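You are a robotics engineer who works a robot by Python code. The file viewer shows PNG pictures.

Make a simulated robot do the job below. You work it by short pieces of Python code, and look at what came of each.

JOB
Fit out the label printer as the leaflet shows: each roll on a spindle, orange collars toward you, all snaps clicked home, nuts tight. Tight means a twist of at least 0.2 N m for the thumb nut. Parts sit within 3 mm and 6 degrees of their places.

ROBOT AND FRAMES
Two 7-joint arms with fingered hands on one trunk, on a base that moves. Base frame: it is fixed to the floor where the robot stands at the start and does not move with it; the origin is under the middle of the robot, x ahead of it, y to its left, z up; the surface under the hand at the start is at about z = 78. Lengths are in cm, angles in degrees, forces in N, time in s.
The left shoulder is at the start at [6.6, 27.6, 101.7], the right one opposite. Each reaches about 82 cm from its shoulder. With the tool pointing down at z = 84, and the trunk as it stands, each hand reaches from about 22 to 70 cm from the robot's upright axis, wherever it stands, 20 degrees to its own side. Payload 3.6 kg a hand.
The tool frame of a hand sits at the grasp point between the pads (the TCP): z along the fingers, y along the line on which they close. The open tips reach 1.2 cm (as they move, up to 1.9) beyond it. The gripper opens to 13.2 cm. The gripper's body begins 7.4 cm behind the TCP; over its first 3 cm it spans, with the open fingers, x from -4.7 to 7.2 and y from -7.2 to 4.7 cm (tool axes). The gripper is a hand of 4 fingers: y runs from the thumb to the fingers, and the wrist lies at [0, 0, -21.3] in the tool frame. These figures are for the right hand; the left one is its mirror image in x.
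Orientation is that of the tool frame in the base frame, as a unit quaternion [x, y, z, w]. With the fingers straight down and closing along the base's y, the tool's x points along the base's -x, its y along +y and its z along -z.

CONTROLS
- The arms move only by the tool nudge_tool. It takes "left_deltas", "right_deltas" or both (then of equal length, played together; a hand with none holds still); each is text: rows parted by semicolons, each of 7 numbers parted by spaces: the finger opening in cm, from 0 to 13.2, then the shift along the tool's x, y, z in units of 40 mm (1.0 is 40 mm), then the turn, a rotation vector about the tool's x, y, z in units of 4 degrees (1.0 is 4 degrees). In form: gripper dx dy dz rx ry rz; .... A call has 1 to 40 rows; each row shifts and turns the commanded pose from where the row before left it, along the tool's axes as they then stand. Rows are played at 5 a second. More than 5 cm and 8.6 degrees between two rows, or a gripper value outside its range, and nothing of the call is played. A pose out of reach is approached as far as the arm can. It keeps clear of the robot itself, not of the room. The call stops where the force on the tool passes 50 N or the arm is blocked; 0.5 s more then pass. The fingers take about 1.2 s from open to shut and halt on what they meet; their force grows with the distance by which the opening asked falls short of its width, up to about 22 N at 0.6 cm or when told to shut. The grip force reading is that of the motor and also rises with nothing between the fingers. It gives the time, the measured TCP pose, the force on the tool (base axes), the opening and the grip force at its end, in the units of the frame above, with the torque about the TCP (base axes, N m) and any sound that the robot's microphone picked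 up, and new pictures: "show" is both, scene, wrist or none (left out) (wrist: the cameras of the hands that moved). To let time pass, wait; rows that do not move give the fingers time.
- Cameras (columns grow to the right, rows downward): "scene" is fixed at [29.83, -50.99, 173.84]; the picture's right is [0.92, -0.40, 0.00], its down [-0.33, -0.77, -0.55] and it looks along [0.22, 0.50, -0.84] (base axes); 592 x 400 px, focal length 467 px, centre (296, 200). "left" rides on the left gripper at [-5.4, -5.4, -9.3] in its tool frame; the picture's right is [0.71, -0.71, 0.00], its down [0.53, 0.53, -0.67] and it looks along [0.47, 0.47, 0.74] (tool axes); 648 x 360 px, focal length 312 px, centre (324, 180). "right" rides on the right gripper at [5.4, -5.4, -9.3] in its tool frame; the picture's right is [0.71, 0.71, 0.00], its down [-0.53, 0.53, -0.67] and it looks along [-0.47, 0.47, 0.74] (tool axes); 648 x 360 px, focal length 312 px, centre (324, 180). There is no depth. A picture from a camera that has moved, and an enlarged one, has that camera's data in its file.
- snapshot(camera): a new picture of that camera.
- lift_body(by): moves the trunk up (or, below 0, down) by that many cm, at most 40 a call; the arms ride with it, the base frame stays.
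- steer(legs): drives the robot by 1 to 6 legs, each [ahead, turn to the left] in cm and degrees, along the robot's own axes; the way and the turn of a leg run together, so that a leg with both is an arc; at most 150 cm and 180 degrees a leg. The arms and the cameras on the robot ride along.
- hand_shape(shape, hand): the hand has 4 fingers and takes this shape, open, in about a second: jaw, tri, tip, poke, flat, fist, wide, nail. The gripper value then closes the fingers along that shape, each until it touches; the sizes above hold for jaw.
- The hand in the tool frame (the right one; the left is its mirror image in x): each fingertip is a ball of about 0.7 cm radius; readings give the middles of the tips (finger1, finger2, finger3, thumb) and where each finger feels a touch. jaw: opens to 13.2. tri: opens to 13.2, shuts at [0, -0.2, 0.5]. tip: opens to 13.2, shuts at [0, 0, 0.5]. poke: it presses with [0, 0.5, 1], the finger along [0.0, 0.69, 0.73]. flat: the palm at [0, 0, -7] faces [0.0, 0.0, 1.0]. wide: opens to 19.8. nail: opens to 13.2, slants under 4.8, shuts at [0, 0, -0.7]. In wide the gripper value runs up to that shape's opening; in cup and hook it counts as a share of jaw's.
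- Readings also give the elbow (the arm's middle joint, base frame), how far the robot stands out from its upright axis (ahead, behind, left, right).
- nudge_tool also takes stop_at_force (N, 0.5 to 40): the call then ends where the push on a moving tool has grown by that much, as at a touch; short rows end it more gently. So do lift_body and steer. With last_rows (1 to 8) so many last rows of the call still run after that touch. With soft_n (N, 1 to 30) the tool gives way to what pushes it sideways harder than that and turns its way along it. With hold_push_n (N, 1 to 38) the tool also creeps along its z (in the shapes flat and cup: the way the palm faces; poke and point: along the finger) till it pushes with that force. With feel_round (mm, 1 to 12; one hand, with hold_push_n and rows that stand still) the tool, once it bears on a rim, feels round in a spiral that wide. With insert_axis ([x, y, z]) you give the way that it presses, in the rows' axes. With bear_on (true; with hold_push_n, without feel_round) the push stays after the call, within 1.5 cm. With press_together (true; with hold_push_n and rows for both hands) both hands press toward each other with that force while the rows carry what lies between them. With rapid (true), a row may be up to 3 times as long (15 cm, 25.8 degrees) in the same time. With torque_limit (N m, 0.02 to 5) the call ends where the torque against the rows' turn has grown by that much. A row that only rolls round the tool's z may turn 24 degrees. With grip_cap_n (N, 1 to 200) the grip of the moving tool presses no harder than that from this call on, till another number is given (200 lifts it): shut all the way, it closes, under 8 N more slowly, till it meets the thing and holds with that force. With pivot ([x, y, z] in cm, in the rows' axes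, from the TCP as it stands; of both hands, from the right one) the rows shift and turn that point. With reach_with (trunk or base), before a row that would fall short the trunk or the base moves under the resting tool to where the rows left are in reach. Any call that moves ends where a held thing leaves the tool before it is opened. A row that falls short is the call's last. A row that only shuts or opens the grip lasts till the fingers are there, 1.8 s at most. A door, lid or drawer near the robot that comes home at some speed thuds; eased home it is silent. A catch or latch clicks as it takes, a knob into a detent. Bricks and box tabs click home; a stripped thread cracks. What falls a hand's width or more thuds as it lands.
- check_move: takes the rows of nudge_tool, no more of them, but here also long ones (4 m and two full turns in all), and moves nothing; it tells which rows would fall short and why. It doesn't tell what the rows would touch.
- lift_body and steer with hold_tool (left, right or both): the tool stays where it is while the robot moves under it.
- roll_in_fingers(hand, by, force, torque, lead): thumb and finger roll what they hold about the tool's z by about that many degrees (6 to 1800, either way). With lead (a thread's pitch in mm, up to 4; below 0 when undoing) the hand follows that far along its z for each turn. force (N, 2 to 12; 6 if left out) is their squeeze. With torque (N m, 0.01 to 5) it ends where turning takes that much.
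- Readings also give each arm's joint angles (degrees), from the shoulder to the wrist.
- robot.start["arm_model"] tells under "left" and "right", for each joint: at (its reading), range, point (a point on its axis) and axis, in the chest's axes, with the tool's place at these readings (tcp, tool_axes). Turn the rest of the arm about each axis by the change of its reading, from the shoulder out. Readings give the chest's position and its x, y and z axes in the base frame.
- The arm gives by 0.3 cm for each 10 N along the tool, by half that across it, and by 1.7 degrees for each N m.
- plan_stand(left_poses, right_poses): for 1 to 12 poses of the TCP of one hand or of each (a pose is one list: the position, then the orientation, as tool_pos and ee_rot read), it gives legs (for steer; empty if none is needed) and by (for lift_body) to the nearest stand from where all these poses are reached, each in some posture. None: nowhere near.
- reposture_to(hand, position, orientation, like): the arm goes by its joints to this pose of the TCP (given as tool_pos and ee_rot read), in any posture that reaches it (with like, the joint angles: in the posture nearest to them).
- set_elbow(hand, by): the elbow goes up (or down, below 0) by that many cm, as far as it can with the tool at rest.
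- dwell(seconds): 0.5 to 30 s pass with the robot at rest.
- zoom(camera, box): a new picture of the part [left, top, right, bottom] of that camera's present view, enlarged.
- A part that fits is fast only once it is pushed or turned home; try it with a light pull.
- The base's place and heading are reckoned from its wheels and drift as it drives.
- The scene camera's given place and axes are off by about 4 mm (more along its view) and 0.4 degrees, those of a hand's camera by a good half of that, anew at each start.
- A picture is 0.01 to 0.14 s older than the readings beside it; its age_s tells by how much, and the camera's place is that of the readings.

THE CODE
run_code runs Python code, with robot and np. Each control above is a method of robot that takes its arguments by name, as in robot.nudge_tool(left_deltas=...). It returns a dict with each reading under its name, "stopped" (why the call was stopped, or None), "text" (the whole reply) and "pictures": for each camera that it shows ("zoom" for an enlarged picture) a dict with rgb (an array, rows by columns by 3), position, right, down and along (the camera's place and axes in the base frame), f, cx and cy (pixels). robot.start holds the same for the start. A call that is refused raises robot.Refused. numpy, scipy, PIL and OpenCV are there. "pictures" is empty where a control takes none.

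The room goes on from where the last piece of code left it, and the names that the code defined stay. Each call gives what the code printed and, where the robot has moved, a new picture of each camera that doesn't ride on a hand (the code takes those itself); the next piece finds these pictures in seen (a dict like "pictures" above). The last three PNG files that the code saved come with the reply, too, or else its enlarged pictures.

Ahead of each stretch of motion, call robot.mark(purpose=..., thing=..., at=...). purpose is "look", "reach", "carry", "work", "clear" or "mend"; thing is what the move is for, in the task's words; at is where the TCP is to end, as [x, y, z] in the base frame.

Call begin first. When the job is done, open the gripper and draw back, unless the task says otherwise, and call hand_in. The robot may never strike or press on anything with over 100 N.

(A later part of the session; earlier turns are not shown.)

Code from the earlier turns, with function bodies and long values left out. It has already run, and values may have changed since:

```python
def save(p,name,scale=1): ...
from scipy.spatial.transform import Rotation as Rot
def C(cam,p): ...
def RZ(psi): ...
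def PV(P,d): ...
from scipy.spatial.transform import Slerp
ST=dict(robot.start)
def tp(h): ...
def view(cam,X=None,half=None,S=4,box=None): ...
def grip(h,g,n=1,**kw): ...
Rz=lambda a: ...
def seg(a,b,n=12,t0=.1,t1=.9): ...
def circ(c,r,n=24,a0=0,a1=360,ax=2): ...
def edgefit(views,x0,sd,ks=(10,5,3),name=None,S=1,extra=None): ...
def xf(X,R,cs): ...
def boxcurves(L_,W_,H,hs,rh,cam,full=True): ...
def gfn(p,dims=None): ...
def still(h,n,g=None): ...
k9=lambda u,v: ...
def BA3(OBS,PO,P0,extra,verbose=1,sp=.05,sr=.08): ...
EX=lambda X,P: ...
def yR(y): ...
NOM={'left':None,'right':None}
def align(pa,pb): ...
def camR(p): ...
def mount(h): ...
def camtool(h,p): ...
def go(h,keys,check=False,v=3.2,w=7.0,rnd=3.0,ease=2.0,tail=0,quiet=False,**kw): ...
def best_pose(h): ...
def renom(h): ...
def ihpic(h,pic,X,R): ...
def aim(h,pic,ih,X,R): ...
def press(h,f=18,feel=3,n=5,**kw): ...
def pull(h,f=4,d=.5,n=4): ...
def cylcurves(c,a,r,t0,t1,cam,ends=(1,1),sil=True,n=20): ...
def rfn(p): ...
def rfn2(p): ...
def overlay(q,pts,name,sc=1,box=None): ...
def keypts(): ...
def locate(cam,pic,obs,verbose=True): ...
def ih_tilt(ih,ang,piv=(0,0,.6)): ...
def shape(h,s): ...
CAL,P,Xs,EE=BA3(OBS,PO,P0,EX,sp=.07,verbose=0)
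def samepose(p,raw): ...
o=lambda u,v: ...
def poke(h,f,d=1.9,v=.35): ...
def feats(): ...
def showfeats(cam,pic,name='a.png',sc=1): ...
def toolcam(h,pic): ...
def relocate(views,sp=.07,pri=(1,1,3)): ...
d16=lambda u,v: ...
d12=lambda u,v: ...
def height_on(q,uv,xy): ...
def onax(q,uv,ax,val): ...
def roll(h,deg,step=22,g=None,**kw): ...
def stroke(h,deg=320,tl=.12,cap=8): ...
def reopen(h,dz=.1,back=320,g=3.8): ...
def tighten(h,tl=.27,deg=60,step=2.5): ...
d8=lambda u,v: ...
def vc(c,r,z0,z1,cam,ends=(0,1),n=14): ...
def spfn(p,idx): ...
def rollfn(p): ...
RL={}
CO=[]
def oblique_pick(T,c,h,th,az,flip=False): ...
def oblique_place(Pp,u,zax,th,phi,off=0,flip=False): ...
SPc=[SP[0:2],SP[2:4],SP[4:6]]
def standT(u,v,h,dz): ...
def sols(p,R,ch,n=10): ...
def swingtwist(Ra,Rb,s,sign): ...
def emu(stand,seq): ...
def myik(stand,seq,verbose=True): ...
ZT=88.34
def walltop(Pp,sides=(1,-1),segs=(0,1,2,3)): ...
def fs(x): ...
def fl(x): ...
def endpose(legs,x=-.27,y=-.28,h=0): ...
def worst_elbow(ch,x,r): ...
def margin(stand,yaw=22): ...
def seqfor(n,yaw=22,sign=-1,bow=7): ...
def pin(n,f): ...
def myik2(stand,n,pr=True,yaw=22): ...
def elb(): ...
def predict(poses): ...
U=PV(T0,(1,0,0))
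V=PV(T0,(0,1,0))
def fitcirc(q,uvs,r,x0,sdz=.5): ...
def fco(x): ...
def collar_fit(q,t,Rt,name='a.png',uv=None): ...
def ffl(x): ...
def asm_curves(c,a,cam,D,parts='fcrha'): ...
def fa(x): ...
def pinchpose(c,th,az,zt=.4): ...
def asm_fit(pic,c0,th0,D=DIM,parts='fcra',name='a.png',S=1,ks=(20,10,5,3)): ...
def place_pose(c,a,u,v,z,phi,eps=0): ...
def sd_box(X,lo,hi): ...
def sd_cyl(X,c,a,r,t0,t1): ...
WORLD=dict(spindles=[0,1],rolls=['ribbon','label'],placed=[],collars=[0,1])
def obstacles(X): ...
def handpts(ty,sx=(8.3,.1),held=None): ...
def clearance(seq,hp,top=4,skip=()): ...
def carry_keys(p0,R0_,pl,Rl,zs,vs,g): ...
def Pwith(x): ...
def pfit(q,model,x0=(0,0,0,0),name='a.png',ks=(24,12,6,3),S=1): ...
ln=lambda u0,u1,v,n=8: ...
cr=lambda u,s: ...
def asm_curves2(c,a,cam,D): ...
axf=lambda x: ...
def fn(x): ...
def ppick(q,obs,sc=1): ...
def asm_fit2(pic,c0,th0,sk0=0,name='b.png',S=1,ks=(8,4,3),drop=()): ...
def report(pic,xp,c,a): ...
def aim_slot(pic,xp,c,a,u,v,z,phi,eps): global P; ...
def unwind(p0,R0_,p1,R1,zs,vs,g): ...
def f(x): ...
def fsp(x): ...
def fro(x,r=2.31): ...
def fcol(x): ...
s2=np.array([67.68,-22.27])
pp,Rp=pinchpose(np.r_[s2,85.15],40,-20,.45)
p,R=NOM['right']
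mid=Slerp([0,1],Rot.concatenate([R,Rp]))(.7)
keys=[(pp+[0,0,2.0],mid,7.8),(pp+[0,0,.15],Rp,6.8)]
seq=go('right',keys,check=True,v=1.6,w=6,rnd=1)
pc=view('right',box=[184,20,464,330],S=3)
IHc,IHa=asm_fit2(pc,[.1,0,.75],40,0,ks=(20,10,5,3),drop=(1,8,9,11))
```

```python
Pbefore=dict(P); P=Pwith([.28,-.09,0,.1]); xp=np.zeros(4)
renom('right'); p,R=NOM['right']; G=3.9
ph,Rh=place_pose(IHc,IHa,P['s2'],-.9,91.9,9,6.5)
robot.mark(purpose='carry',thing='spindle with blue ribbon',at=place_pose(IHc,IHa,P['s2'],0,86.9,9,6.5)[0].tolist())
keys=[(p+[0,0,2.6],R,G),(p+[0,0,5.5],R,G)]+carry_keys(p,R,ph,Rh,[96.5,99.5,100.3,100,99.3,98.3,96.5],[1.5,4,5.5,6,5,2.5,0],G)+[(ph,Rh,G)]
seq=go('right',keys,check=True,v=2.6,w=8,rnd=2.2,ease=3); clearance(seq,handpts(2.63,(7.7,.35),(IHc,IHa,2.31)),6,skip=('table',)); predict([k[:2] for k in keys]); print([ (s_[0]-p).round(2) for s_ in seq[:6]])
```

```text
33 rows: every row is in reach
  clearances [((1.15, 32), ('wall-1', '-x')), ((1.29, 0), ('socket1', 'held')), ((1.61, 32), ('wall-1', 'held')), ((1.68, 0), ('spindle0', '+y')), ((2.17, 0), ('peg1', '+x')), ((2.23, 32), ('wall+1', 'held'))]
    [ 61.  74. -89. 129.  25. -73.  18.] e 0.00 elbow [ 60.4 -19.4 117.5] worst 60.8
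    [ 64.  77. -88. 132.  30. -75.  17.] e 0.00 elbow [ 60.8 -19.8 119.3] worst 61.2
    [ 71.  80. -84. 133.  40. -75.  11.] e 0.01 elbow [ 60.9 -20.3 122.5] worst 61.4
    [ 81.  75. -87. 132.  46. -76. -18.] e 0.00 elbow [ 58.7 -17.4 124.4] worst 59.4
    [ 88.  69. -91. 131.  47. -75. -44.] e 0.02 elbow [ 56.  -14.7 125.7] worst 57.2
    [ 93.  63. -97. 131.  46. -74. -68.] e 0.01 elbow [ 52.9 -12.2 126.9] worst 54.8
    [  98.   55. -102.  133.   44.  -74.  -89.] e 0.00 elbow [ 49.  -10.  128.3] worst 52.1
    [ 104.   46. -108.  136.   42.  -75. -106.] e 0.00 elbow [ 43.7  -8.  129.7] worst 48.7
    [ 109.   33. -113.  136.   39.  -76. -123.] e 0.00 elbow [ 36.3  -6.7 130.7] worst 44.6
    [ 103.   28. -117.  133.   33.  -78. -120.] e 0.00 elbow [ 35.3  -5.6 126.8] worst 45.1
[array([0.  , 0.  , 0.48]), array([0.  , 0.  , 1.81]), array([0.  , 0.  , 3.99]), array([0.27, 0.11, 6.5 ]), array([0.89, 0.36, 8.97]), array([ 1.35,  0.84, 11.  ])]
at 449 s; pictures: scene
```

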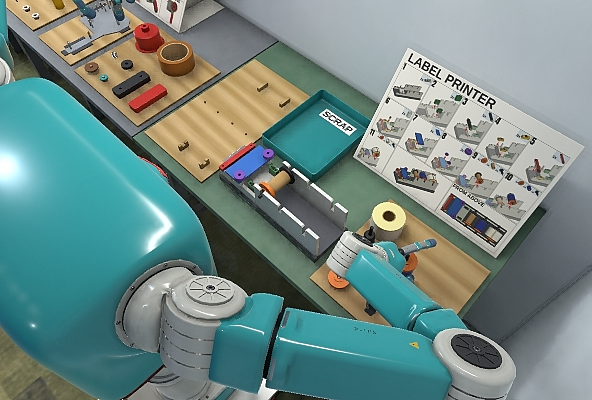

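```python
go('right',[(p+[0,0,3.2],R,G)],v=1.1,ease=1.5); print(ST['right_touch'])
pc=view('right',box=[184,20,464,330],S=3)
c_,a_=asm_fit2(pc,IHc,40.5,0,ks=(12,6,4,3),drop=(1,8,9,11),name='a.png')
assert np.linalg.norm(c_-IHc)<.35 and a_@IHa>np.cos(np.radians(3))
IHc,IHa=c_,a_; ph,Rh=place_pose(IHc,IHa,P['s2'],-.9,91.9,9,6.5)
keys=carry_keys(p,R,ph,Rh,[96.5,99.5,100.3,100,99.3,98.3,96.5],[1.5,4,5.5,6,5,2.5,0],G)+[(ph,Rh,G)]
go('right',keys,v=2.8,w=8,rnd=3); print('elbow',elb(),ST['right_fingertips'],ST['right_touch'])
pc=view('right',box=[104,0,504,340],S=3); q=C('right',pc)
IHc,IHa=asm_fit2(pc,IHc,40.5,0,ks=(12,6,4,3),drop=(1,))
pts=np.vstack(walltop(P)); overlay(q,pts[((pts-q['position'])@q['along'])>1],'c.png',1.2)
```

```text
t 450.7 stop None | pos [ 67.4  -22.05  88.82] uv [40.534  4.346] yaw 2.27 z [ 0.641  0.022 -0.767] F [-1.3, 0.5, -0.9] T [0.01, 0.01, -0.02] gap 4.09 gf 7.9
   > right_touch: [-, [0.01, 2.21, 0.54], -, [-0.01, -2.36, 0.43]]
   > right joints allow a turn about the tool's z of: [260.0, -230.0]
   err [0.019 0.078 0.104] [-0.026  0.046  0.03 ] rows 5 q [61.6, 75.2, -88.2, 130.4, 26.3, -74.0, 17.8]
[None, [0.01, 2.21, 0.54], None, [-0.01, -2.36, 0.43]]
in hand [ 0.336 -0.068  0.599 40.447 -0.088] [0.005 0.007 0.006 0.083 0.088] 0.53 0.83
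t 457.4 stop None | pos [52.33  0.65 92.08] uv [13.952 -1.64 ] yaw -167.81 z [ 0.601  0.353 -0.717] F [0.5, -0.3, 0.0] T [-0.01, 0.03, 0.02] gap 4.09 gf 7.8
   > right_touch: [-, [0.05, 2.18, 0.52], -, [-0.1, -2.32, 0.56]]
   > right joints allow a turn about the tool's z of: [340.0, -70.0]
   err [-0.129 -0.113  0.064] [ 0.29  -0.189 -0.211] rows 31 q [103.8, 27.9, -117.1, 133.5, 32.3, -78.5, -118.7]
elbow [ 34.7  -5.7 127.1] [[7.44, -0.01, 0.41], [0.01, 2.6, 0.49], [-7.75, 0.05, 0.33], [0.01, -2.65, 0.53]] [None, [0.05, 2.18, 0.52], None, [-0.1, -2.32, 0.56]]
in hand [ 0.227 -0.002  0.673 38.999 -0.102] [0.004 0.005 0.006 0.066 0.055] 0.59 0.75
at 457 s; pictures: scene, a.png, b.png, c.png
```

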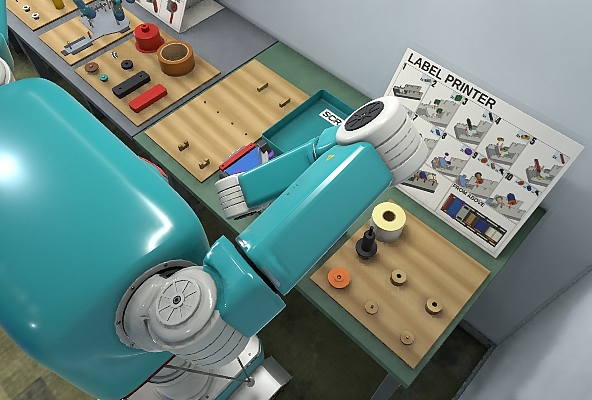

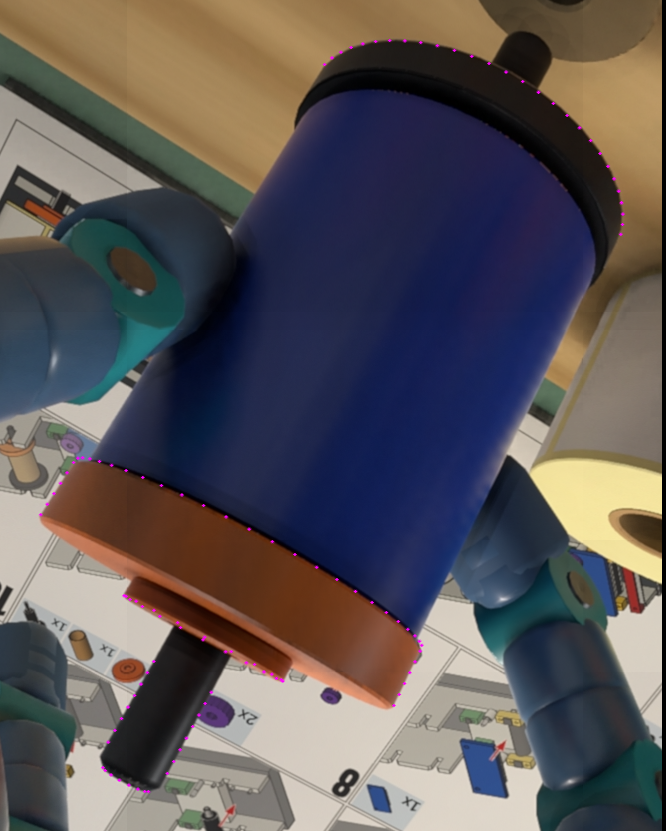

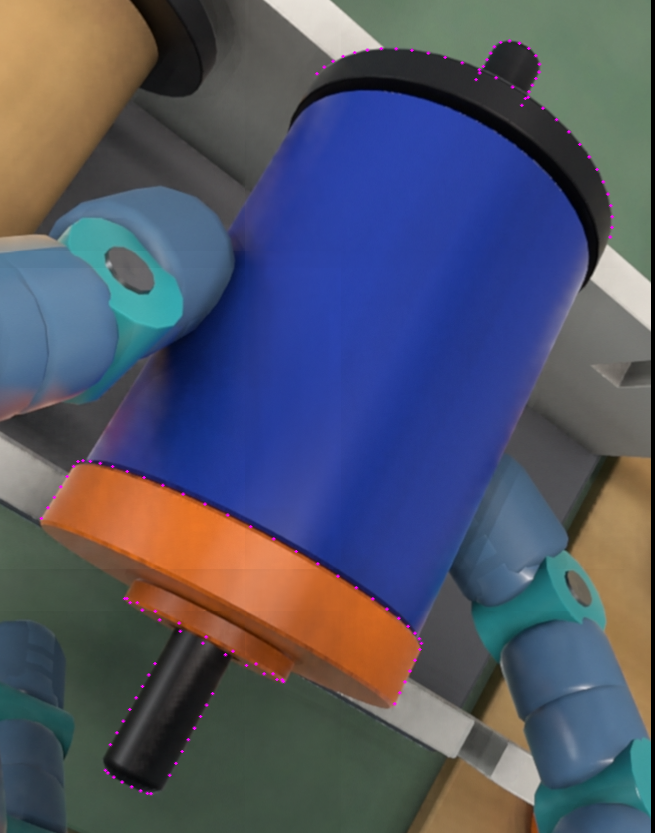

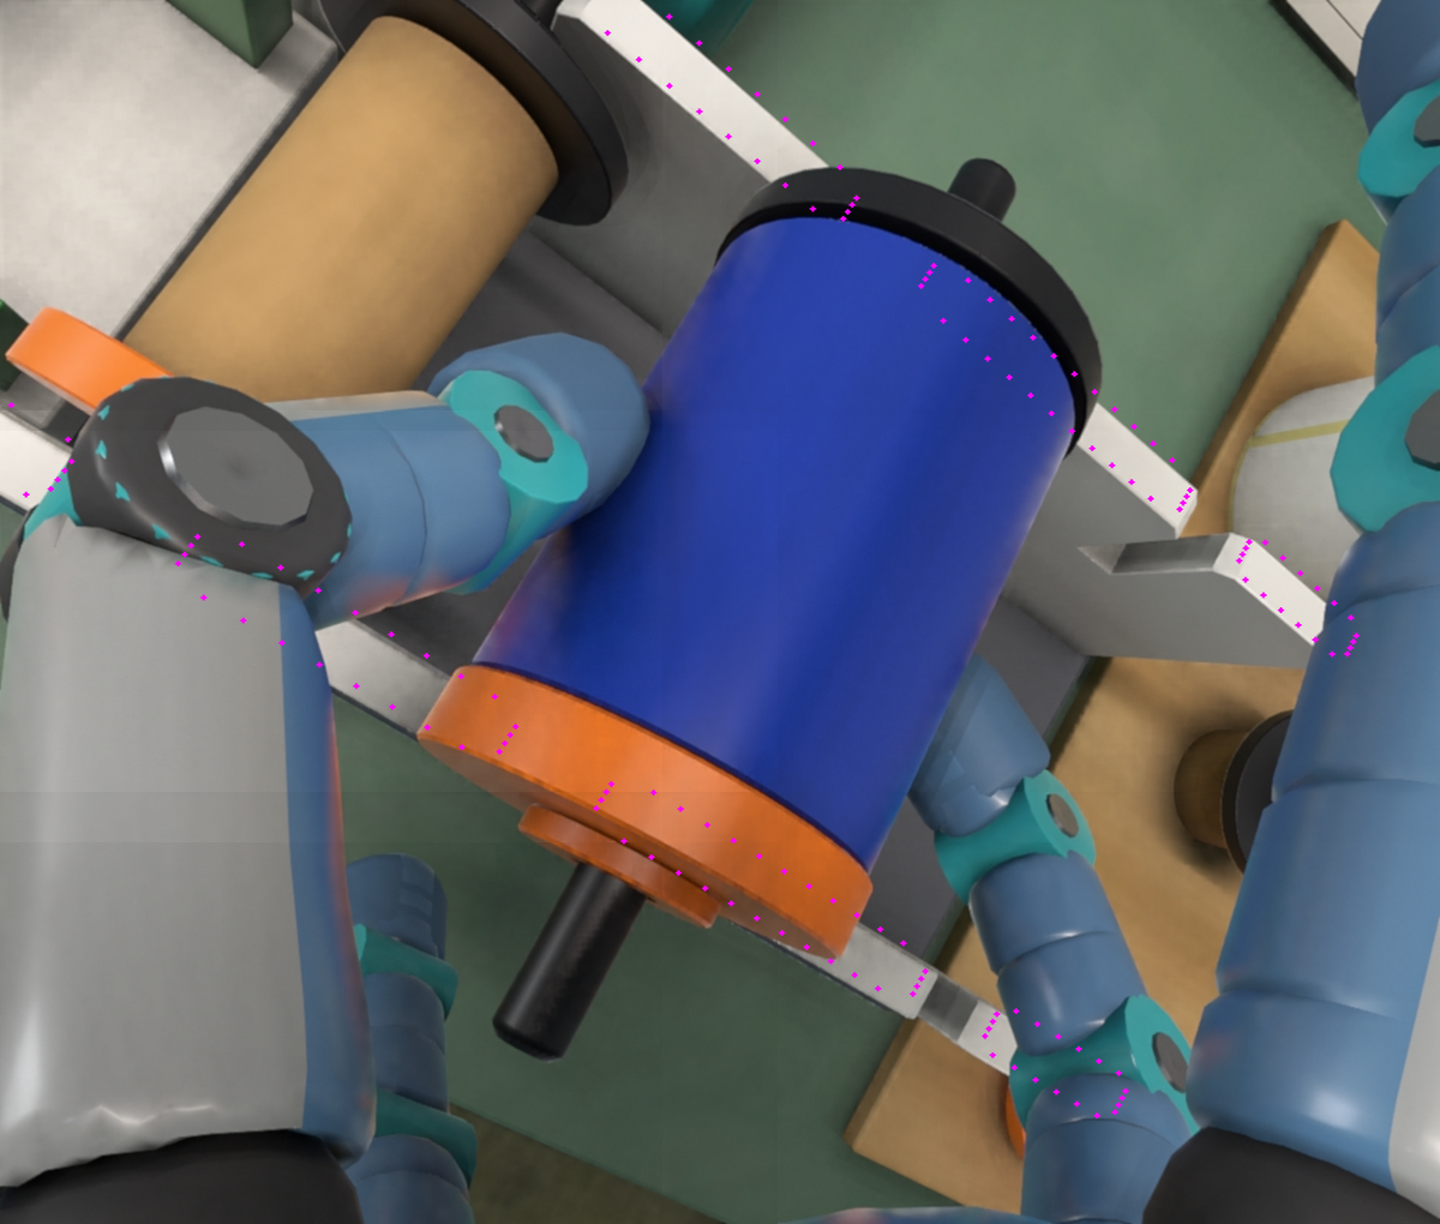

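```python
x0=ppick(q,[((20.45,4.94,ZT),(1196,489)),((21.99,4.94,ZT),(1252,537)),((21.99,4.16,ZT),(1238,566)),((20.45,-4.16,ZT),(936,973)),((20.45,-4.94,ZT),(917,1018)),((8.59,4.16,ZT),(578,20))],1.2)
model3=[ln(8.7,12,4.16),ln(9.6,12.3,4.94),ln(18.3,20.4,4.16,6),ln(18.3,20.4,4.94,6),ln(22.1,24,4.16,5),ln(22.1,24,4.94,5),cr(21.99,1),cr(20.75,-1)-[0,0,.3],
        ln(10.6,11.8,-4.16,4),ln(10.7,11.8,-4.94,4),ln(19.2,20.4,-4.16,4),ln(19,20.4,-4.94,4),seg((21.69,4.16,85.4),(21.69,4.16,88),6),seg((25,4.16,82),(25,4.16,87),6)]
xp=pfit(q,model3,x0,ks=(8,5,3),S=1.2)
report(pc,xp,IHc,IHa); print(camtool('right',pc)[0],NOM['right'][0],tp('right')[0])
```

```text
picked [ 0.105 -0.16   0.082  0.493] [ 0.8 -0.9  2.2  0.5 -0.3  4.2  0.4 -0.7 -1.9 -0.6 -0.6  0.4]
printer du,dv,dz,dyaw [ 0.089 -0.147  0.064  0.006] [0.028 0.005 0.012 0.041] 0.53 0.96
centre [13.88 -1.02 91.85] near wall pt [13.96 -5.52 92.45] far wall pt [13.79  3.49 91.24] hub faces v -4.93 2.90
[52.215  0.533 92.239] [52.363  0.67  92.114] [52.33  0.65 92.08]
at 457 s; pictures: a.png
```

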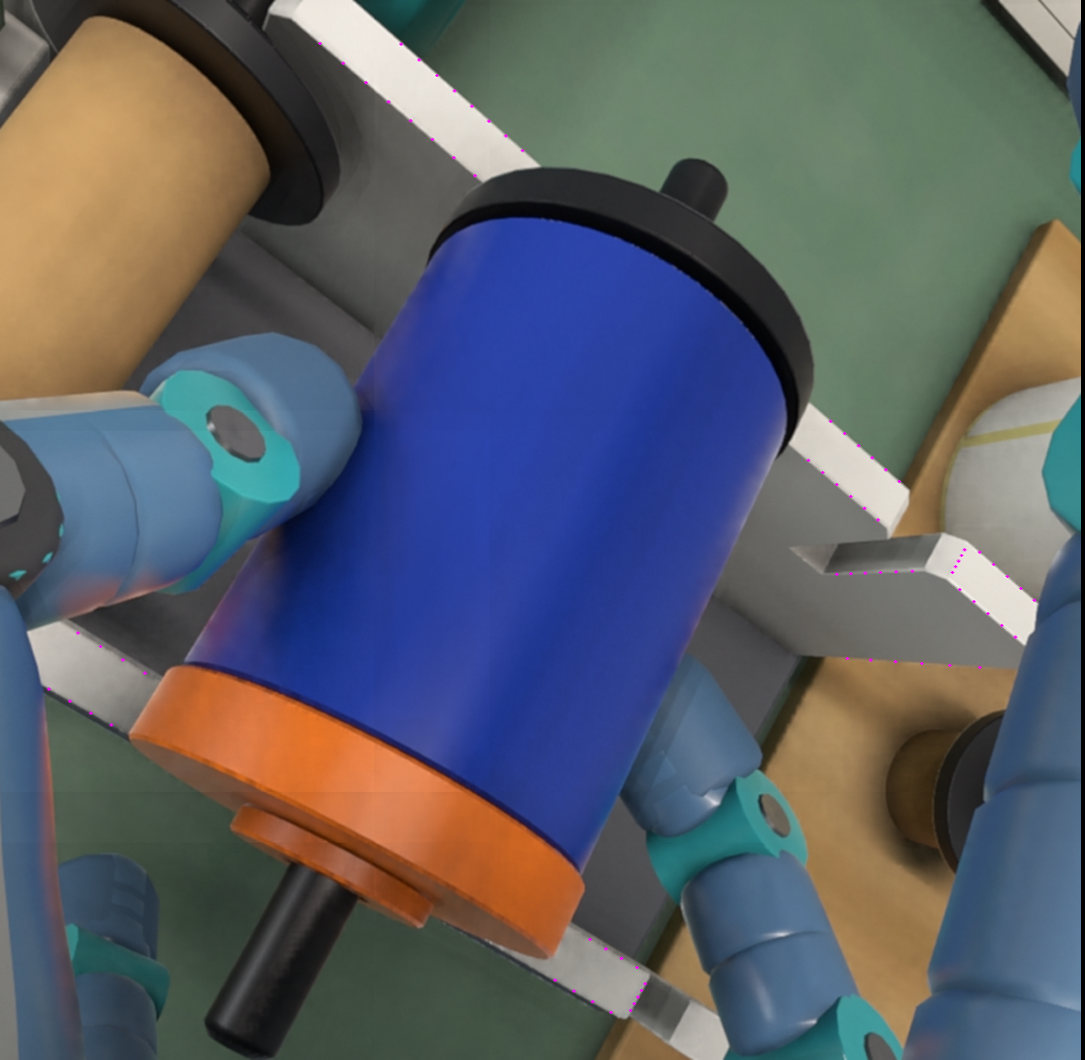

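```python
k1=aim_slot(pc,xp,IHc,IHa,P['s2'],0.0,91.4,9,6.5); k2=aim_slot(pc,xp,IHc,IHa,P['s2'],0.03,90.1,9,6.5)
for z in(90.1,88.5,87.2,86.9): clearance([place_pose(IHc,IHa,P['s2'],.03,z,9,6.5)],handpts(2.63,(7.75,.33),(IHc,IHa,2.31)),5)
go('right',[(*k1,G),(*k2,G)],v=.9,w=2.5,rnd=.5); print(ST['right_fingertips'])
pc=view('right',box=[104,0,504,340],S=3); q=C('right',pc)
IHc,IHa=asm_fit2(pc,IHc,39,0,ks=(6,4,3),drop=(1,))
pts=np.vstack([c+[0,0,xp[2]] for c in walltop(Pwith(xp))]); overlay(q,pts[((pts-q['position'])@q['along'])>1],'a.png',1.2)
```

```text
clearances [((0.24, 0), ('wall-1', '-x')), ((0.3, 0), ('wall-1', 'held')), ((0.99, 0), ('wall+1', 'held')), ((1.95, 0), ('placed core', 'held')), ((2.72, 0), ('wall-1', '+y'))]
  clearances [((0.24, 0), ('wall-1', '-x')), ((0.3, 0), ('wall-1', 'held')), ((0.84, 0), ('wall+1', 'held')), ((1.34, 0), ('placed core', 'held')), ((1.47, 0), ('wall-1', '+y'))]
  clearances [((0.24, 0), ('wall-1', '-x')), ((0.3, 0), ('wall-1', 'held')), ((0.47, 0), ('wall-1', '+y')), ((0.62, 0), ('placed core', 'thumb')), ((0.68, 0), ('wall+1', 'held'))]
  clearances [((0.24, 0), ('wall-1', '-x')), ((0.28, 0), ('wall-1', '+y')), ((0.3, 0), ('wall-1', 'held')), ((0.4, 0), ('placed core', 'thumb')), ((0.66, 0), ('wall+1', 'held'))]
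t 458.7 stop None | pos [53.28  1.11 90.36] uv [13.861 -0.588] yaw -167.80 z [ 0.612  0.352 -0.708] F [0.5, 0.3, -1.6] T [-0.02, 0.0, -0.03] gap 4.09 gf 7.4
   > right_touch: [-, [0.01, 2.23, 0.45], -, [0.01, -2.32, 0.5]]
   > right joints allow a turn about the tool's z of: [330.0, -60.0]
   err [ 0.024 -0.051  0.008] [-0.105  0.209 -0.089] rows 5 q [101.5, 26.4, -119.0, 130.2, 29.6, -78.0, -118.7]
[[7.44, -0.01, 0.41], [0.01, 2.6, 0.49], [-7.75, 0.05, 0.33], [0.01, -2.65, 0.53]]
in hand [ 0.229 -0.001  0.668 38.907 -0.09 ] [0.005 0.005 0.009 0.08  0.06 ] 0.77 0.77
at 459 s; pictures: scene, b.png, a.png
```

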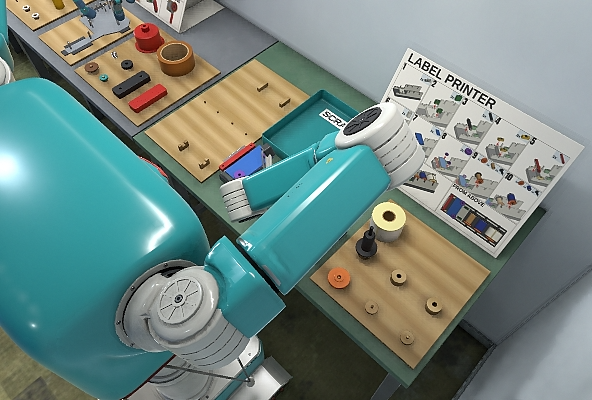

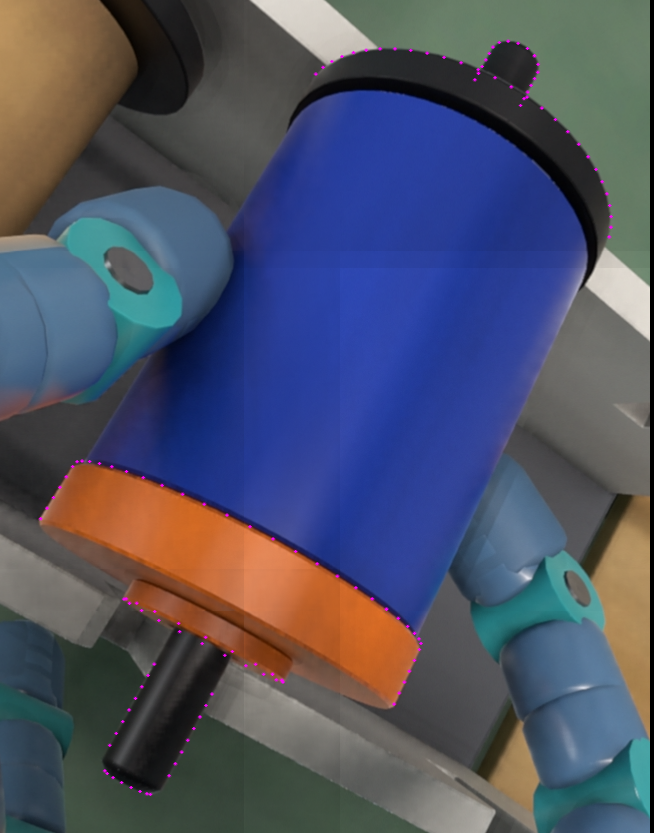

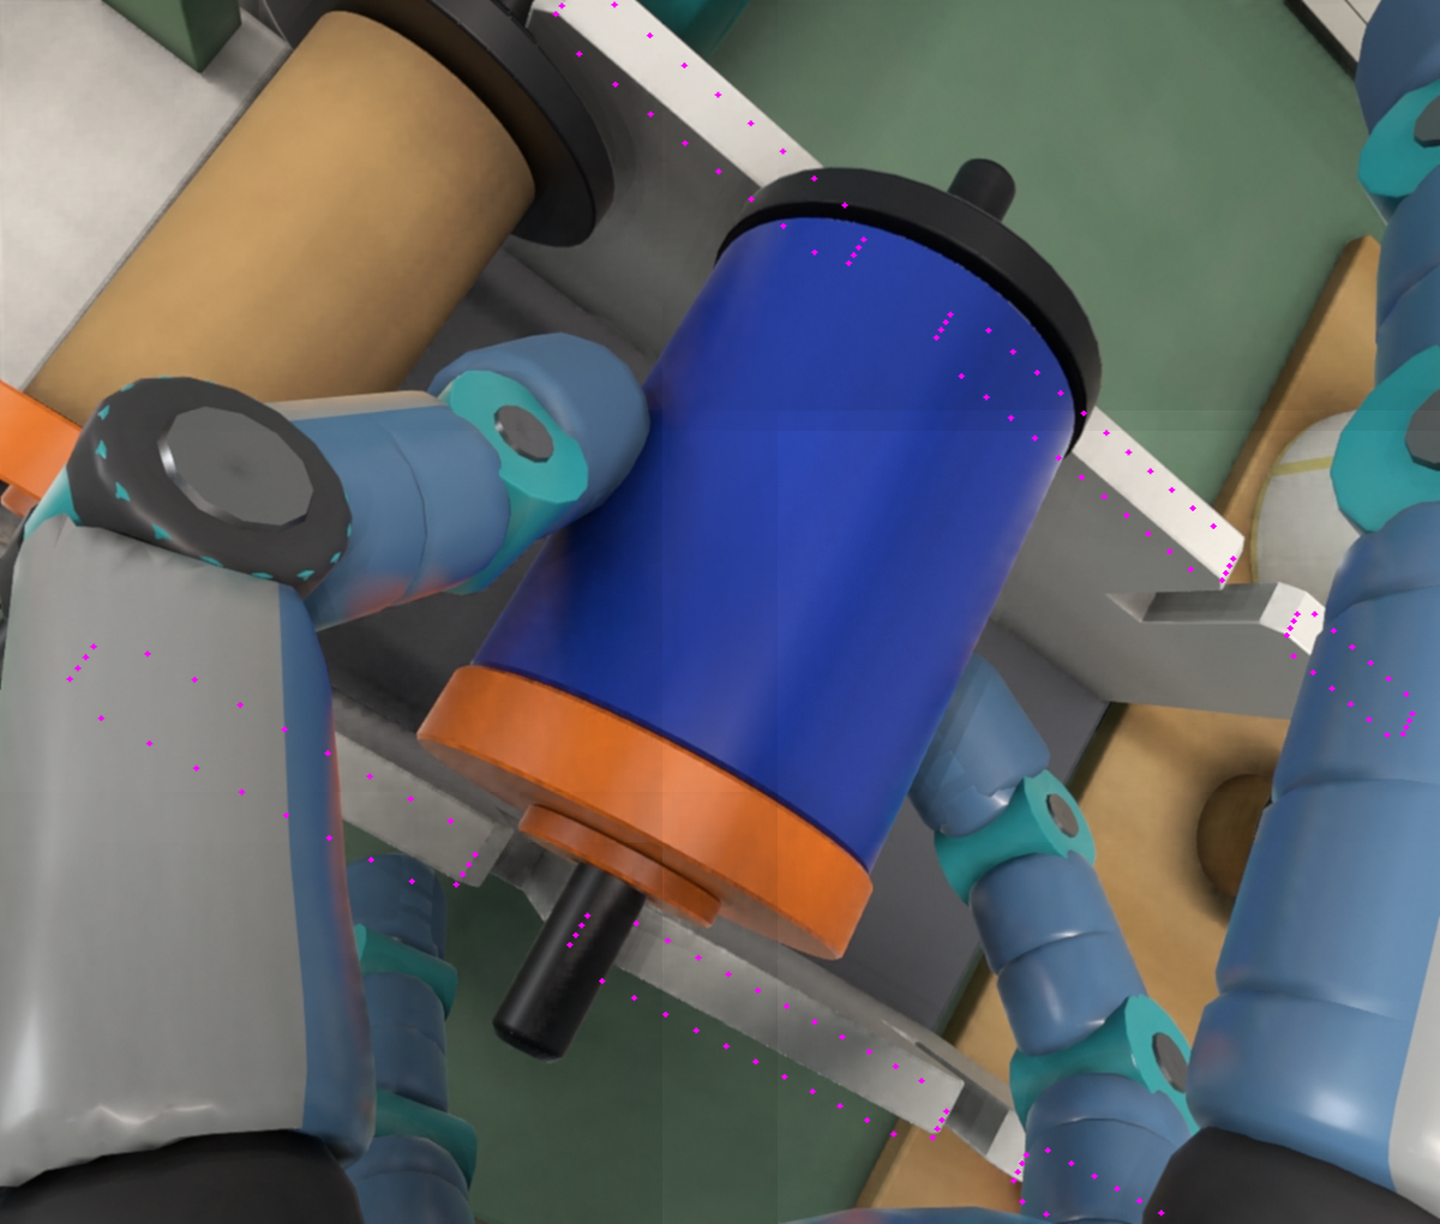

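```python
x0=ppick(q,[((20.45,4.94,ZT),(1243,539)),((21.99,4.94,ZT),(1306,592)),((21.99,4.16,ZT),(1288,626)),((20.45,-4.16,ZT),(962,1082)),((20.45,-4.94,ZT),(940,1133)),((8.59,4.16,ZT),(560,8)),((13.06,-4.94,ZT),(476,886)),((13.06,-4.16,ZT),(502,831))],1.2)
model3=[ln(8.7,11.8,4.16),ln(9.8,12.1,4.94),ln(17.6,20.4,4.16,6),ln(17.6,20.4,4.94,6),cr(21.69,1)-[0,0,.3],cr(20.45,-1),cr(13.06,-1),
        ln(11.4,13,-4.16,6),ln(11.6,13,-4.94,6),ln(16,20.4,-4.16,8),ln(15.4,20.4,-4.94,8),seg((21.69,4.16,85.4),(21.69,4.16,88),6),seg((25,4.16,81),(25,4.16,85.5),6)]
xp=pfit(q,model3,x0,ks=(6,4,3),S=1.2)
cen=report(pc,xp,IHc,IHa); print(camtool('right',pc)[0],NOM['right'][0],tp('right')[0])
```

```text
picked [ 0.185  0.077 -0.013  0.346] [ 0.7 -1.2  0.8 -0.4 -0.3  2.9  1.4 -0.2 -0.6  0.3 -0.3  5.7 -4.2 -0.1  0.3 -1.8]
printer du,dv,dz,dyaw [0.097 0.086 0.024 0.055] [0.009 0.003 0.01  0.038] 0.55 0.9
centre [13.89  0.02 90.03] near wall pt [13.96 -4.5  90.56] far wall pt [13.81  4.53 89.5 ] hub faces v -3.91 3.94
[53.397  0.967 90.368] [53.322  1.074 90.358] [53.28  1.11 90.36]
at 459 s; pictures: a.png
```

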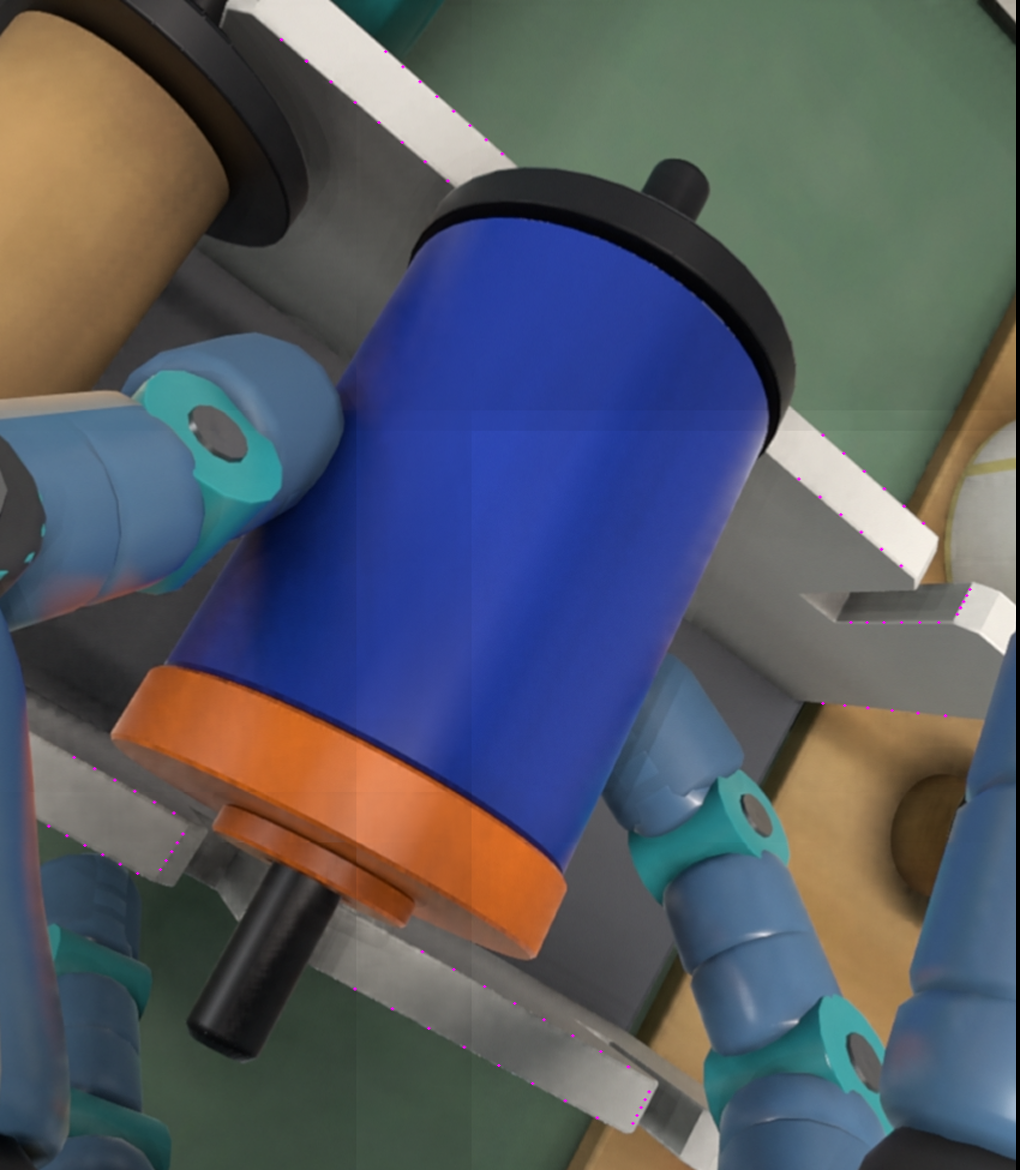

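```python
p,R=NOM['right']; Up=PV(P,(1,0,0)); Vp=PV(P,(0,1,0)); cw=p+R.apply(IHc); R2=Rz(-.8)*R; p2=cw-R2.apply(IHc)-.06*Up+.01*Vp
r=go('right',[(p2+[0,0,-.5],R2,G),(p2+[0,0,-3.1],R2,G)],v=.5,ease=1,rnd=0,stop_at_force=3); print(ST['right_fingertips'])
pc=view('right',box=[104,0,504,340],S=3); q=C('right',pc)
IHc,IHa=asm_fit2(pc,IHc,42,0,ks=(16,8,4,3),drop=(1,8,9,11)); report(pc,xp,IHc,IHa); save(pc,'a.png')
```

```text
t 460.8 stop None | pos [53.31  1.18 87.19] uv [13.806 -0.535] yaw -168.98 z [ 0.617  0.347 -0.707] F [0.0, 0.1, -1.1] T [0.01, 0.01, -0.02] gap 4.09 gf 7.9
   > right_touch: [-, [0.02, 2.11, 0.51], -, [0.07, -2.28, 0.49]]
   > right joints allow a turn about the tool's z of: [330.0, -60.0]
   err [-0.01   0.047 -0.048] [ 0.299  0.132 -0.115] rows 8 q [97.3, 23.5, -121.1, 126.4, 26.2, -78.9, -116.8]
[[7.44, -0.01, 0.41], [0.01, 2.6, 0.49], [-7.75, 0.05, 0.33], [0.01, -2.65, 0.53]]
in hand [ 0.217 -0.019  0.578 42.491  0.103] [0.006 0.007 0.008 0.126 0.108] 0.8 0.71
centre [13.63 -0.08 86.95] near wall pt [13.61 -4.62 87.19] far wall pt [13.65  4.46 86.71] hub faces v -4.03 3.86
at 461 s; pictures: scene, b.png, a.png
```

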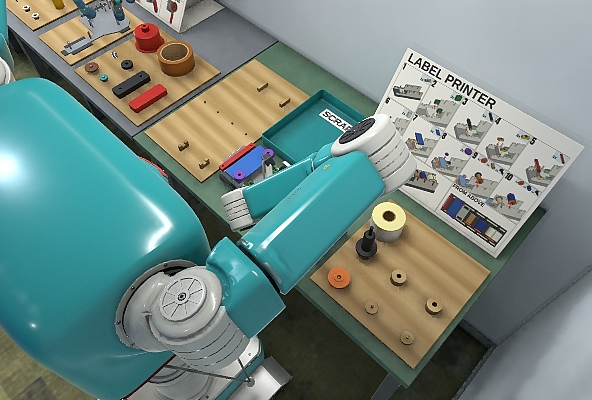

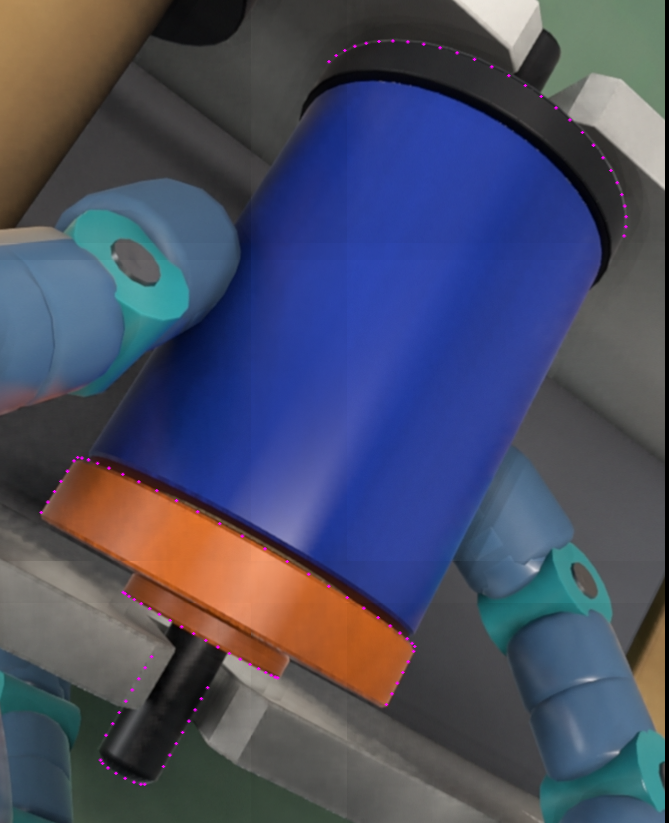

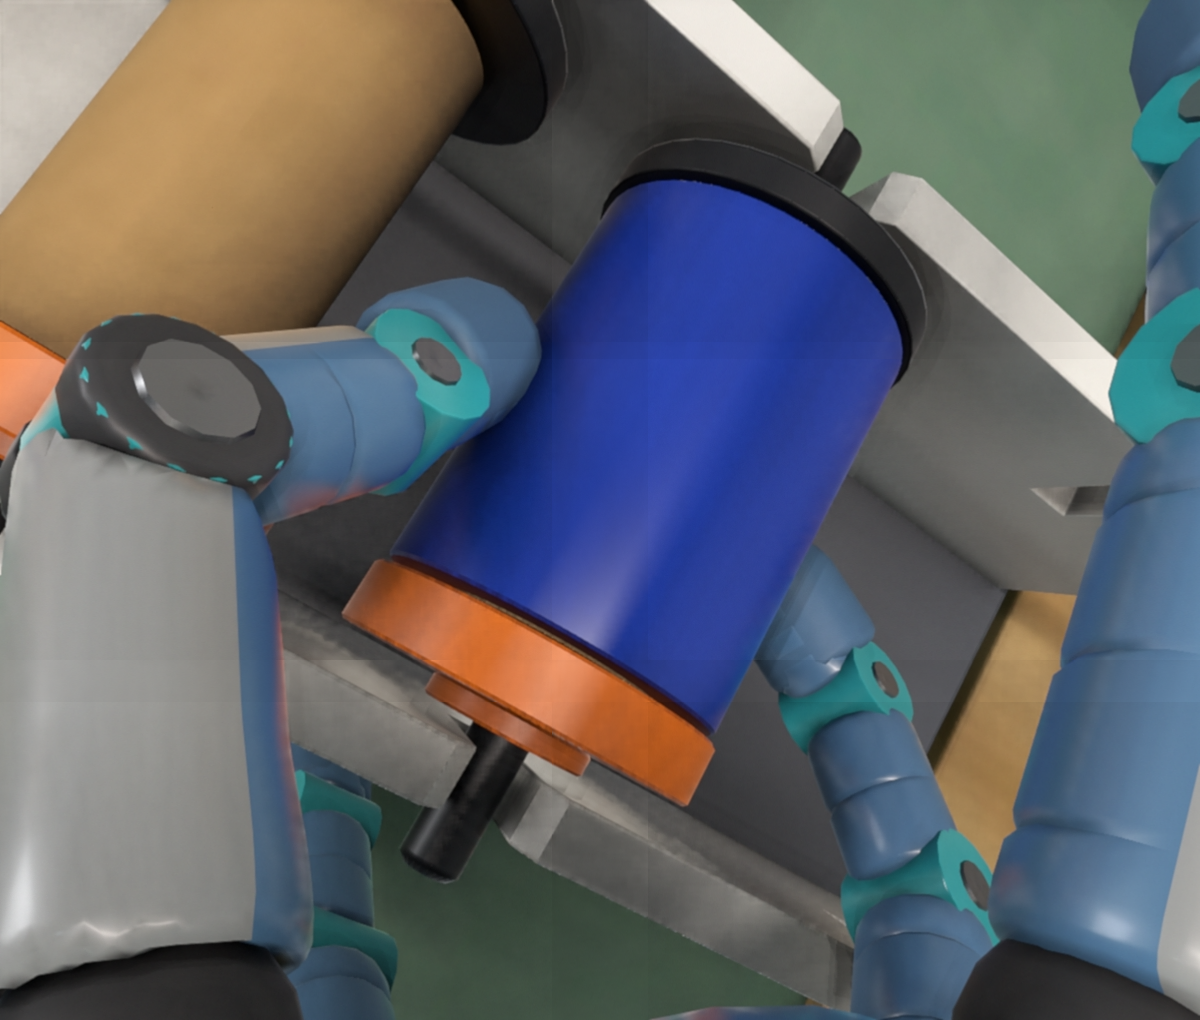

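```python
p,R=NOM['right']; rh=PV(P,(np.sin(np.radians(9)),0,np.cos(np.radians(9))))
robot.mark(purpose='clear',thing='spindle with blue ribbon',at=(p+4.5*rh).tolist())
grip('right',5.1,2,grip_cap_n=200); print(ST.get('right_touch'))
pc=view('right',box=[104,0,504,340],S=3); q=C('right',pc)
c_,a_=asm_fit2(pc,IHc+[-.15,0,.2],45.3,0,ks=(12,6,4,3),drop=(1,8,9,11)); report(pc,xp,c_,a_)
WORLD['placed']=['core','ribbon']; lb=np.array([71.75,-9.9]); RL['label'][:2]=lb; YL=67
end=np.r_[lb,93.5]; p,R=NOM['right']
keys=[(p+4.5*rh-.4*Vp,R,5.1)]+unwind(p+[0,0,0]+1.2*Up,R,end,RZ(YL),[97,99,99,97.5,93.5],[-.5,2.5,3,2,0],5.1)
print(swingtwist(R,RZ(YL),1,1)[1]); seq=go('right',keys,check=True,v=3.2,w=8,rnd=3); clearance(seq,handpts(3.25,(9.65,-.9)),7); predict([k[:2] for k in keys]+[(np.r_[lb,84],RZ(YL)),(np.r_[SPc[0],87],RZ(YL)),(np.r_[CO[0][:2],80.6],RZ(YL))])
```

```text
t 462.3 stop None | pos [53.37  1.25 87.23] uv [13.762 -0.454] yaw -168.89 z [ 0.616  0.35  -0.706] F [0.2, -0.8, -0.8] T [0.01, -0.01, -0.02] gap 5.0 gf 0.0
   > left_mean force: [-0.17, 0.11, -0.07]
   > right_mean force: [-0.11, -0.02, -0.37]
   > right joints allow a turn about the tool's z of: [330.0, -60.0]
   tips [[9.38, -0.02, -0.77], [-0.04, 3.19, 0.39], [-9.48, 0.0, -0.83], [-0.05, -3.2, 0.51]]
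[None, [0.02, 2.11, 0.51], None, [0.07, -2.28, 0.49]]
in hand [-0.015  0.015  0.832 45.825  0.669] [0.006 0.006 0.007 0.115 0.094] 0.45 0.82
centre [13.71 -0.08 86.7 ] near wall pt [13.7  -4.63 86.68] far wall pt [13.73  4.47 86.72] hub faces v -4.03 3.87
129.29553294051567
23 rows: every row is in reach
  clearances [((0.33, 0), ('placed ribbon', '+y')), ((0.51, 0), ('placed ribbon', 'thumb')), ((0.79, 0), ('wall-1', '+y')), ((0.91, 0), ('placed core', 'thumb')), ((2.0, 2), ('placed ribbon', '-x')), ((2.07, 0), ('wall-1', 'thumb')), ((2.41, 0), ('base', '-x'))]
    [ 103.   28. -118.  132.   31.  -79. -118.] e 0.01 elbow [ 35.1  -5.5 126.5] worst 45.5
    [ 110.   34. -115.  138.   38.  -77. -121.] e 0.02 elbow [ 36.8  -7.  131.4] worst 45.5
    [ 108.   50. -109.  127.   56.  -60. -120.] e 0.02 elbow [ 45.4  -9.5 132.1] worst 49.8
    [ 105.   56. -105.  113.   78.  -56. -115.] e 0.01 elbow [ 48.3 -10.5 131. ] worst 51.3
    [ 100.   56. -104.   99.   96.  -60. -106.] e 0.00 elbow [ 48.9 -10.2 129.2] worst 51.3
    [  95.   52. -105.   83.  107.  -65.  -91.] e 0.01 elbow [ 48.   -8.8 126.1] worst 50.1
    [  86.   45. -108.   77.  103.  -57.  -91.] e 0.00 elbow [ 46.4  -7.5 120.5] worst 48.6
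    [  92.   57. -112.  104.   95.  -54.  -75.] e 0.00 elbow [ 51.  -10.4 125.2] worst 54.5
    [  87.   57. -120.  118.   73.  -47.  -52.] e 0.02 elbow [ 52.  -10.7 122.3] worst 56.9
at 462 s; pictures: scene, b.png
```

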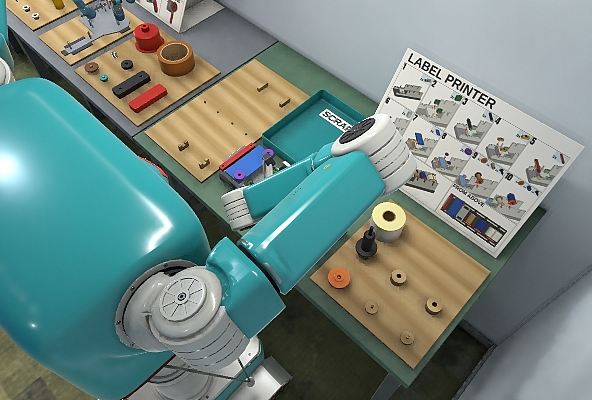

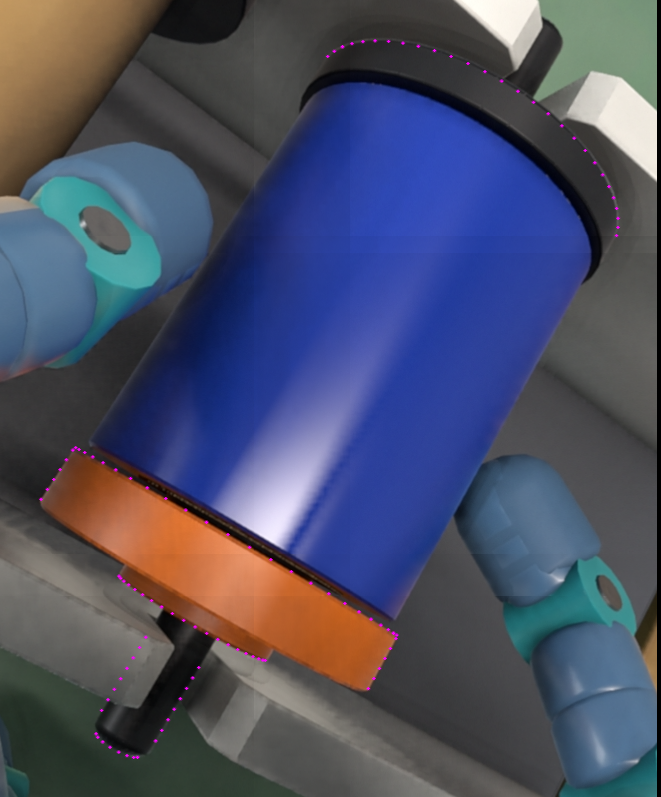

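```python
robot.mark(purpose='reach',thing='label roll',at=[*map(float,lb),84.0])
go('right',keys,v=3.2,w=8,rnd=3); print('elbow',elb())
shape('right','jaw'); renom('right')
pc=view('right',box=[184,0,464,200],S=3); q=C('right',pc); t,Rt=camtool('right',pc)
def f(x): return [circ(x[:3],3.75,40),circ(x[:3],1.57,30)]
c0=lb+(t-NOM['right'][0])[:2]
x,sd,m,fr=edgefit([(q,f)],[c0[0],c0[1],84.5],[1,1,.1],ks=(16,8,4,3),name='a.png',S=1.5); print(x,sd,m,fr,t,NOM['right'][0])
```

```text
t 467.6 stop None | pos [71.77 -9.93 93.68] uv [30.768 12.75 ] yaw 66.74 z [ 0.  0. -1.] F [0.9, 0.7, -0.1] T [0.01, 0.01, 0.02] gap 4.97 gf 0.0
   > right joints allow a turn about the tool's z of: [280.0, -80.0]
   err [0.014 0.031 0.216] [-0.028 -0.01  -0.234] rows 23 q [94.6, 52.2, -104.4, 83.8, 106.7, -65.6, -90.2]
elbow [ 47.9  -9.1 126.1]
jaw 13.04 [[7.38, 0.04, 0.49], [-0.04, 7.14, 0.54], [-7.25, 0.04, 0.44], [-0.01, -7.24, 0.56]]
[71.602 -9.905 84.557] [0.005 0.007 0.019] 0.23654387670035135 0.9857142857142858 [71.757 -9.782 93.78 ] [71.763 -9.836 93.74 ]
at 468 s; pictures: scene, a.png
```

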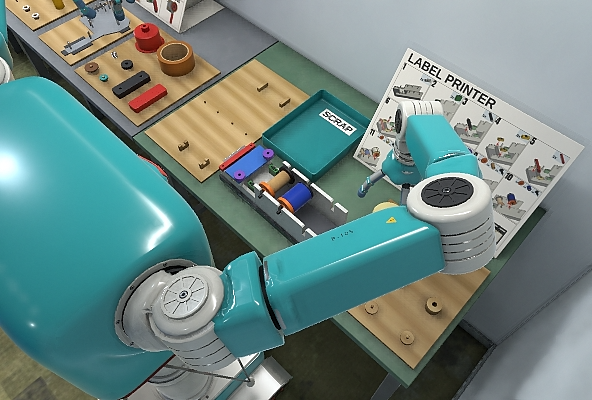

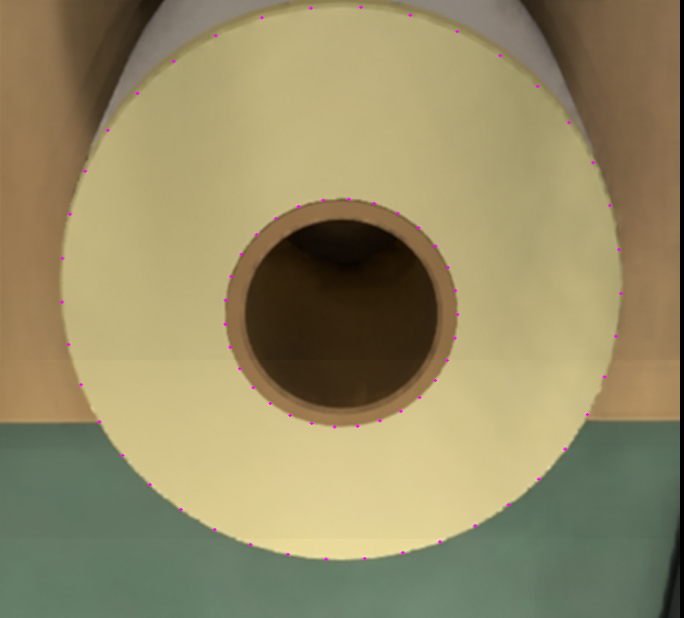

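```python
tg=np.array([71.68,-9.98]); s1=SPc[0]+[.08,0.]
go('right',[(np.r_[tg,88.5],RZ(YL),10.2),(np.r_[tg,84.0],RZ(YL),9.2)],v=1.7,rnd=1)
grip('right',0,2,grip_cap_n=12); assert all(t_ is not None for t_ in ST['right_touch']) and 6.7<ST['right_finger_gap']<7.7
robot.mark(purpose='carry',thing='label roll',at=[*map(float,s1),87.1])
p=NOM['right'][0]
keys=[(p+[0,0,6],RZ(YL),0),(p+[0,0,11.8]-.8*V-.6*U,RZ(YL),0),(np.r_[s1,97.3]+3.0*V-3.0*U,RZ(YL),0)]
go('right',keys,v=2.6,rnd=2,tail=2); print('elbow',elb(),ST['right_fingertips'])
pc=view('right',box=[184,0,464,290],S=3); save(pc,'a.png')
```

```text
t 470.5 stop None | pos [ 71.82 -10.04  83.92] uv [30.889 12.758] yaw 67.32 z [ 0.001 -0.002 -1.   ] F [0.7, -0.3, -0.2] T [0.0, 0.02, -0.01] gap 8.74 gf 0.0
   > right joints allow a turn about the tool's z of: [280.0, -80.0]
   err [ 0.085 -0.076  0.043] [-0.1   -0.034  0.322] rows 8 q [85.4, 45.9, -106.8, 77.7, 102.1, -57.4, -90.8]
t 472.0 stop None | pos [ 71.88 -10.05  83.84] uv [30.92 12.81] yaw 67.32 z [ 0.001 -0.002 -1.   ] F [0.2, 0.8, 0.4] T [0.01, -0.01, -0.04] gap 6.68 gf 12.4
   > left_mean force: [0.0, -0.1, 0.08]
   > right_mean force: [-0.11, -0.06, 0.0]
   > right_touch: [[3.7, 0.01, 0.49], [-0.03, 3.58, 0.57], [-3.52, -0.03, 0.53], [-0.01, -3.56, 0.56]]
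   > right joints allow a turn about the tool's z of: [280.0, -80.0]
   tips [[4.21, -0.04, 0.5], [0.0, 4.03, 0.47], [-3.88, 0.03, 0.51], [0.0, -3.99, 0.53]]
Traceback (most recent call last):
  File "code172", line 3, in <module>
    grip('right',0,2,grip_cap_n=12); assert all(t_ is not None for t_ in ST['right_touch']) and 6.7<ST['right_finger_gap']<7.7
                                            ^^^^^^^^^^^^^^^^^^^^^^^^^^^^^^^^^^^^^^^^^^^^^^^^^^^^^^^^^^^^^^^^^^^^^^^^^^^^^^^^^^
AssertionError
at 472 s; pictures: scene
```

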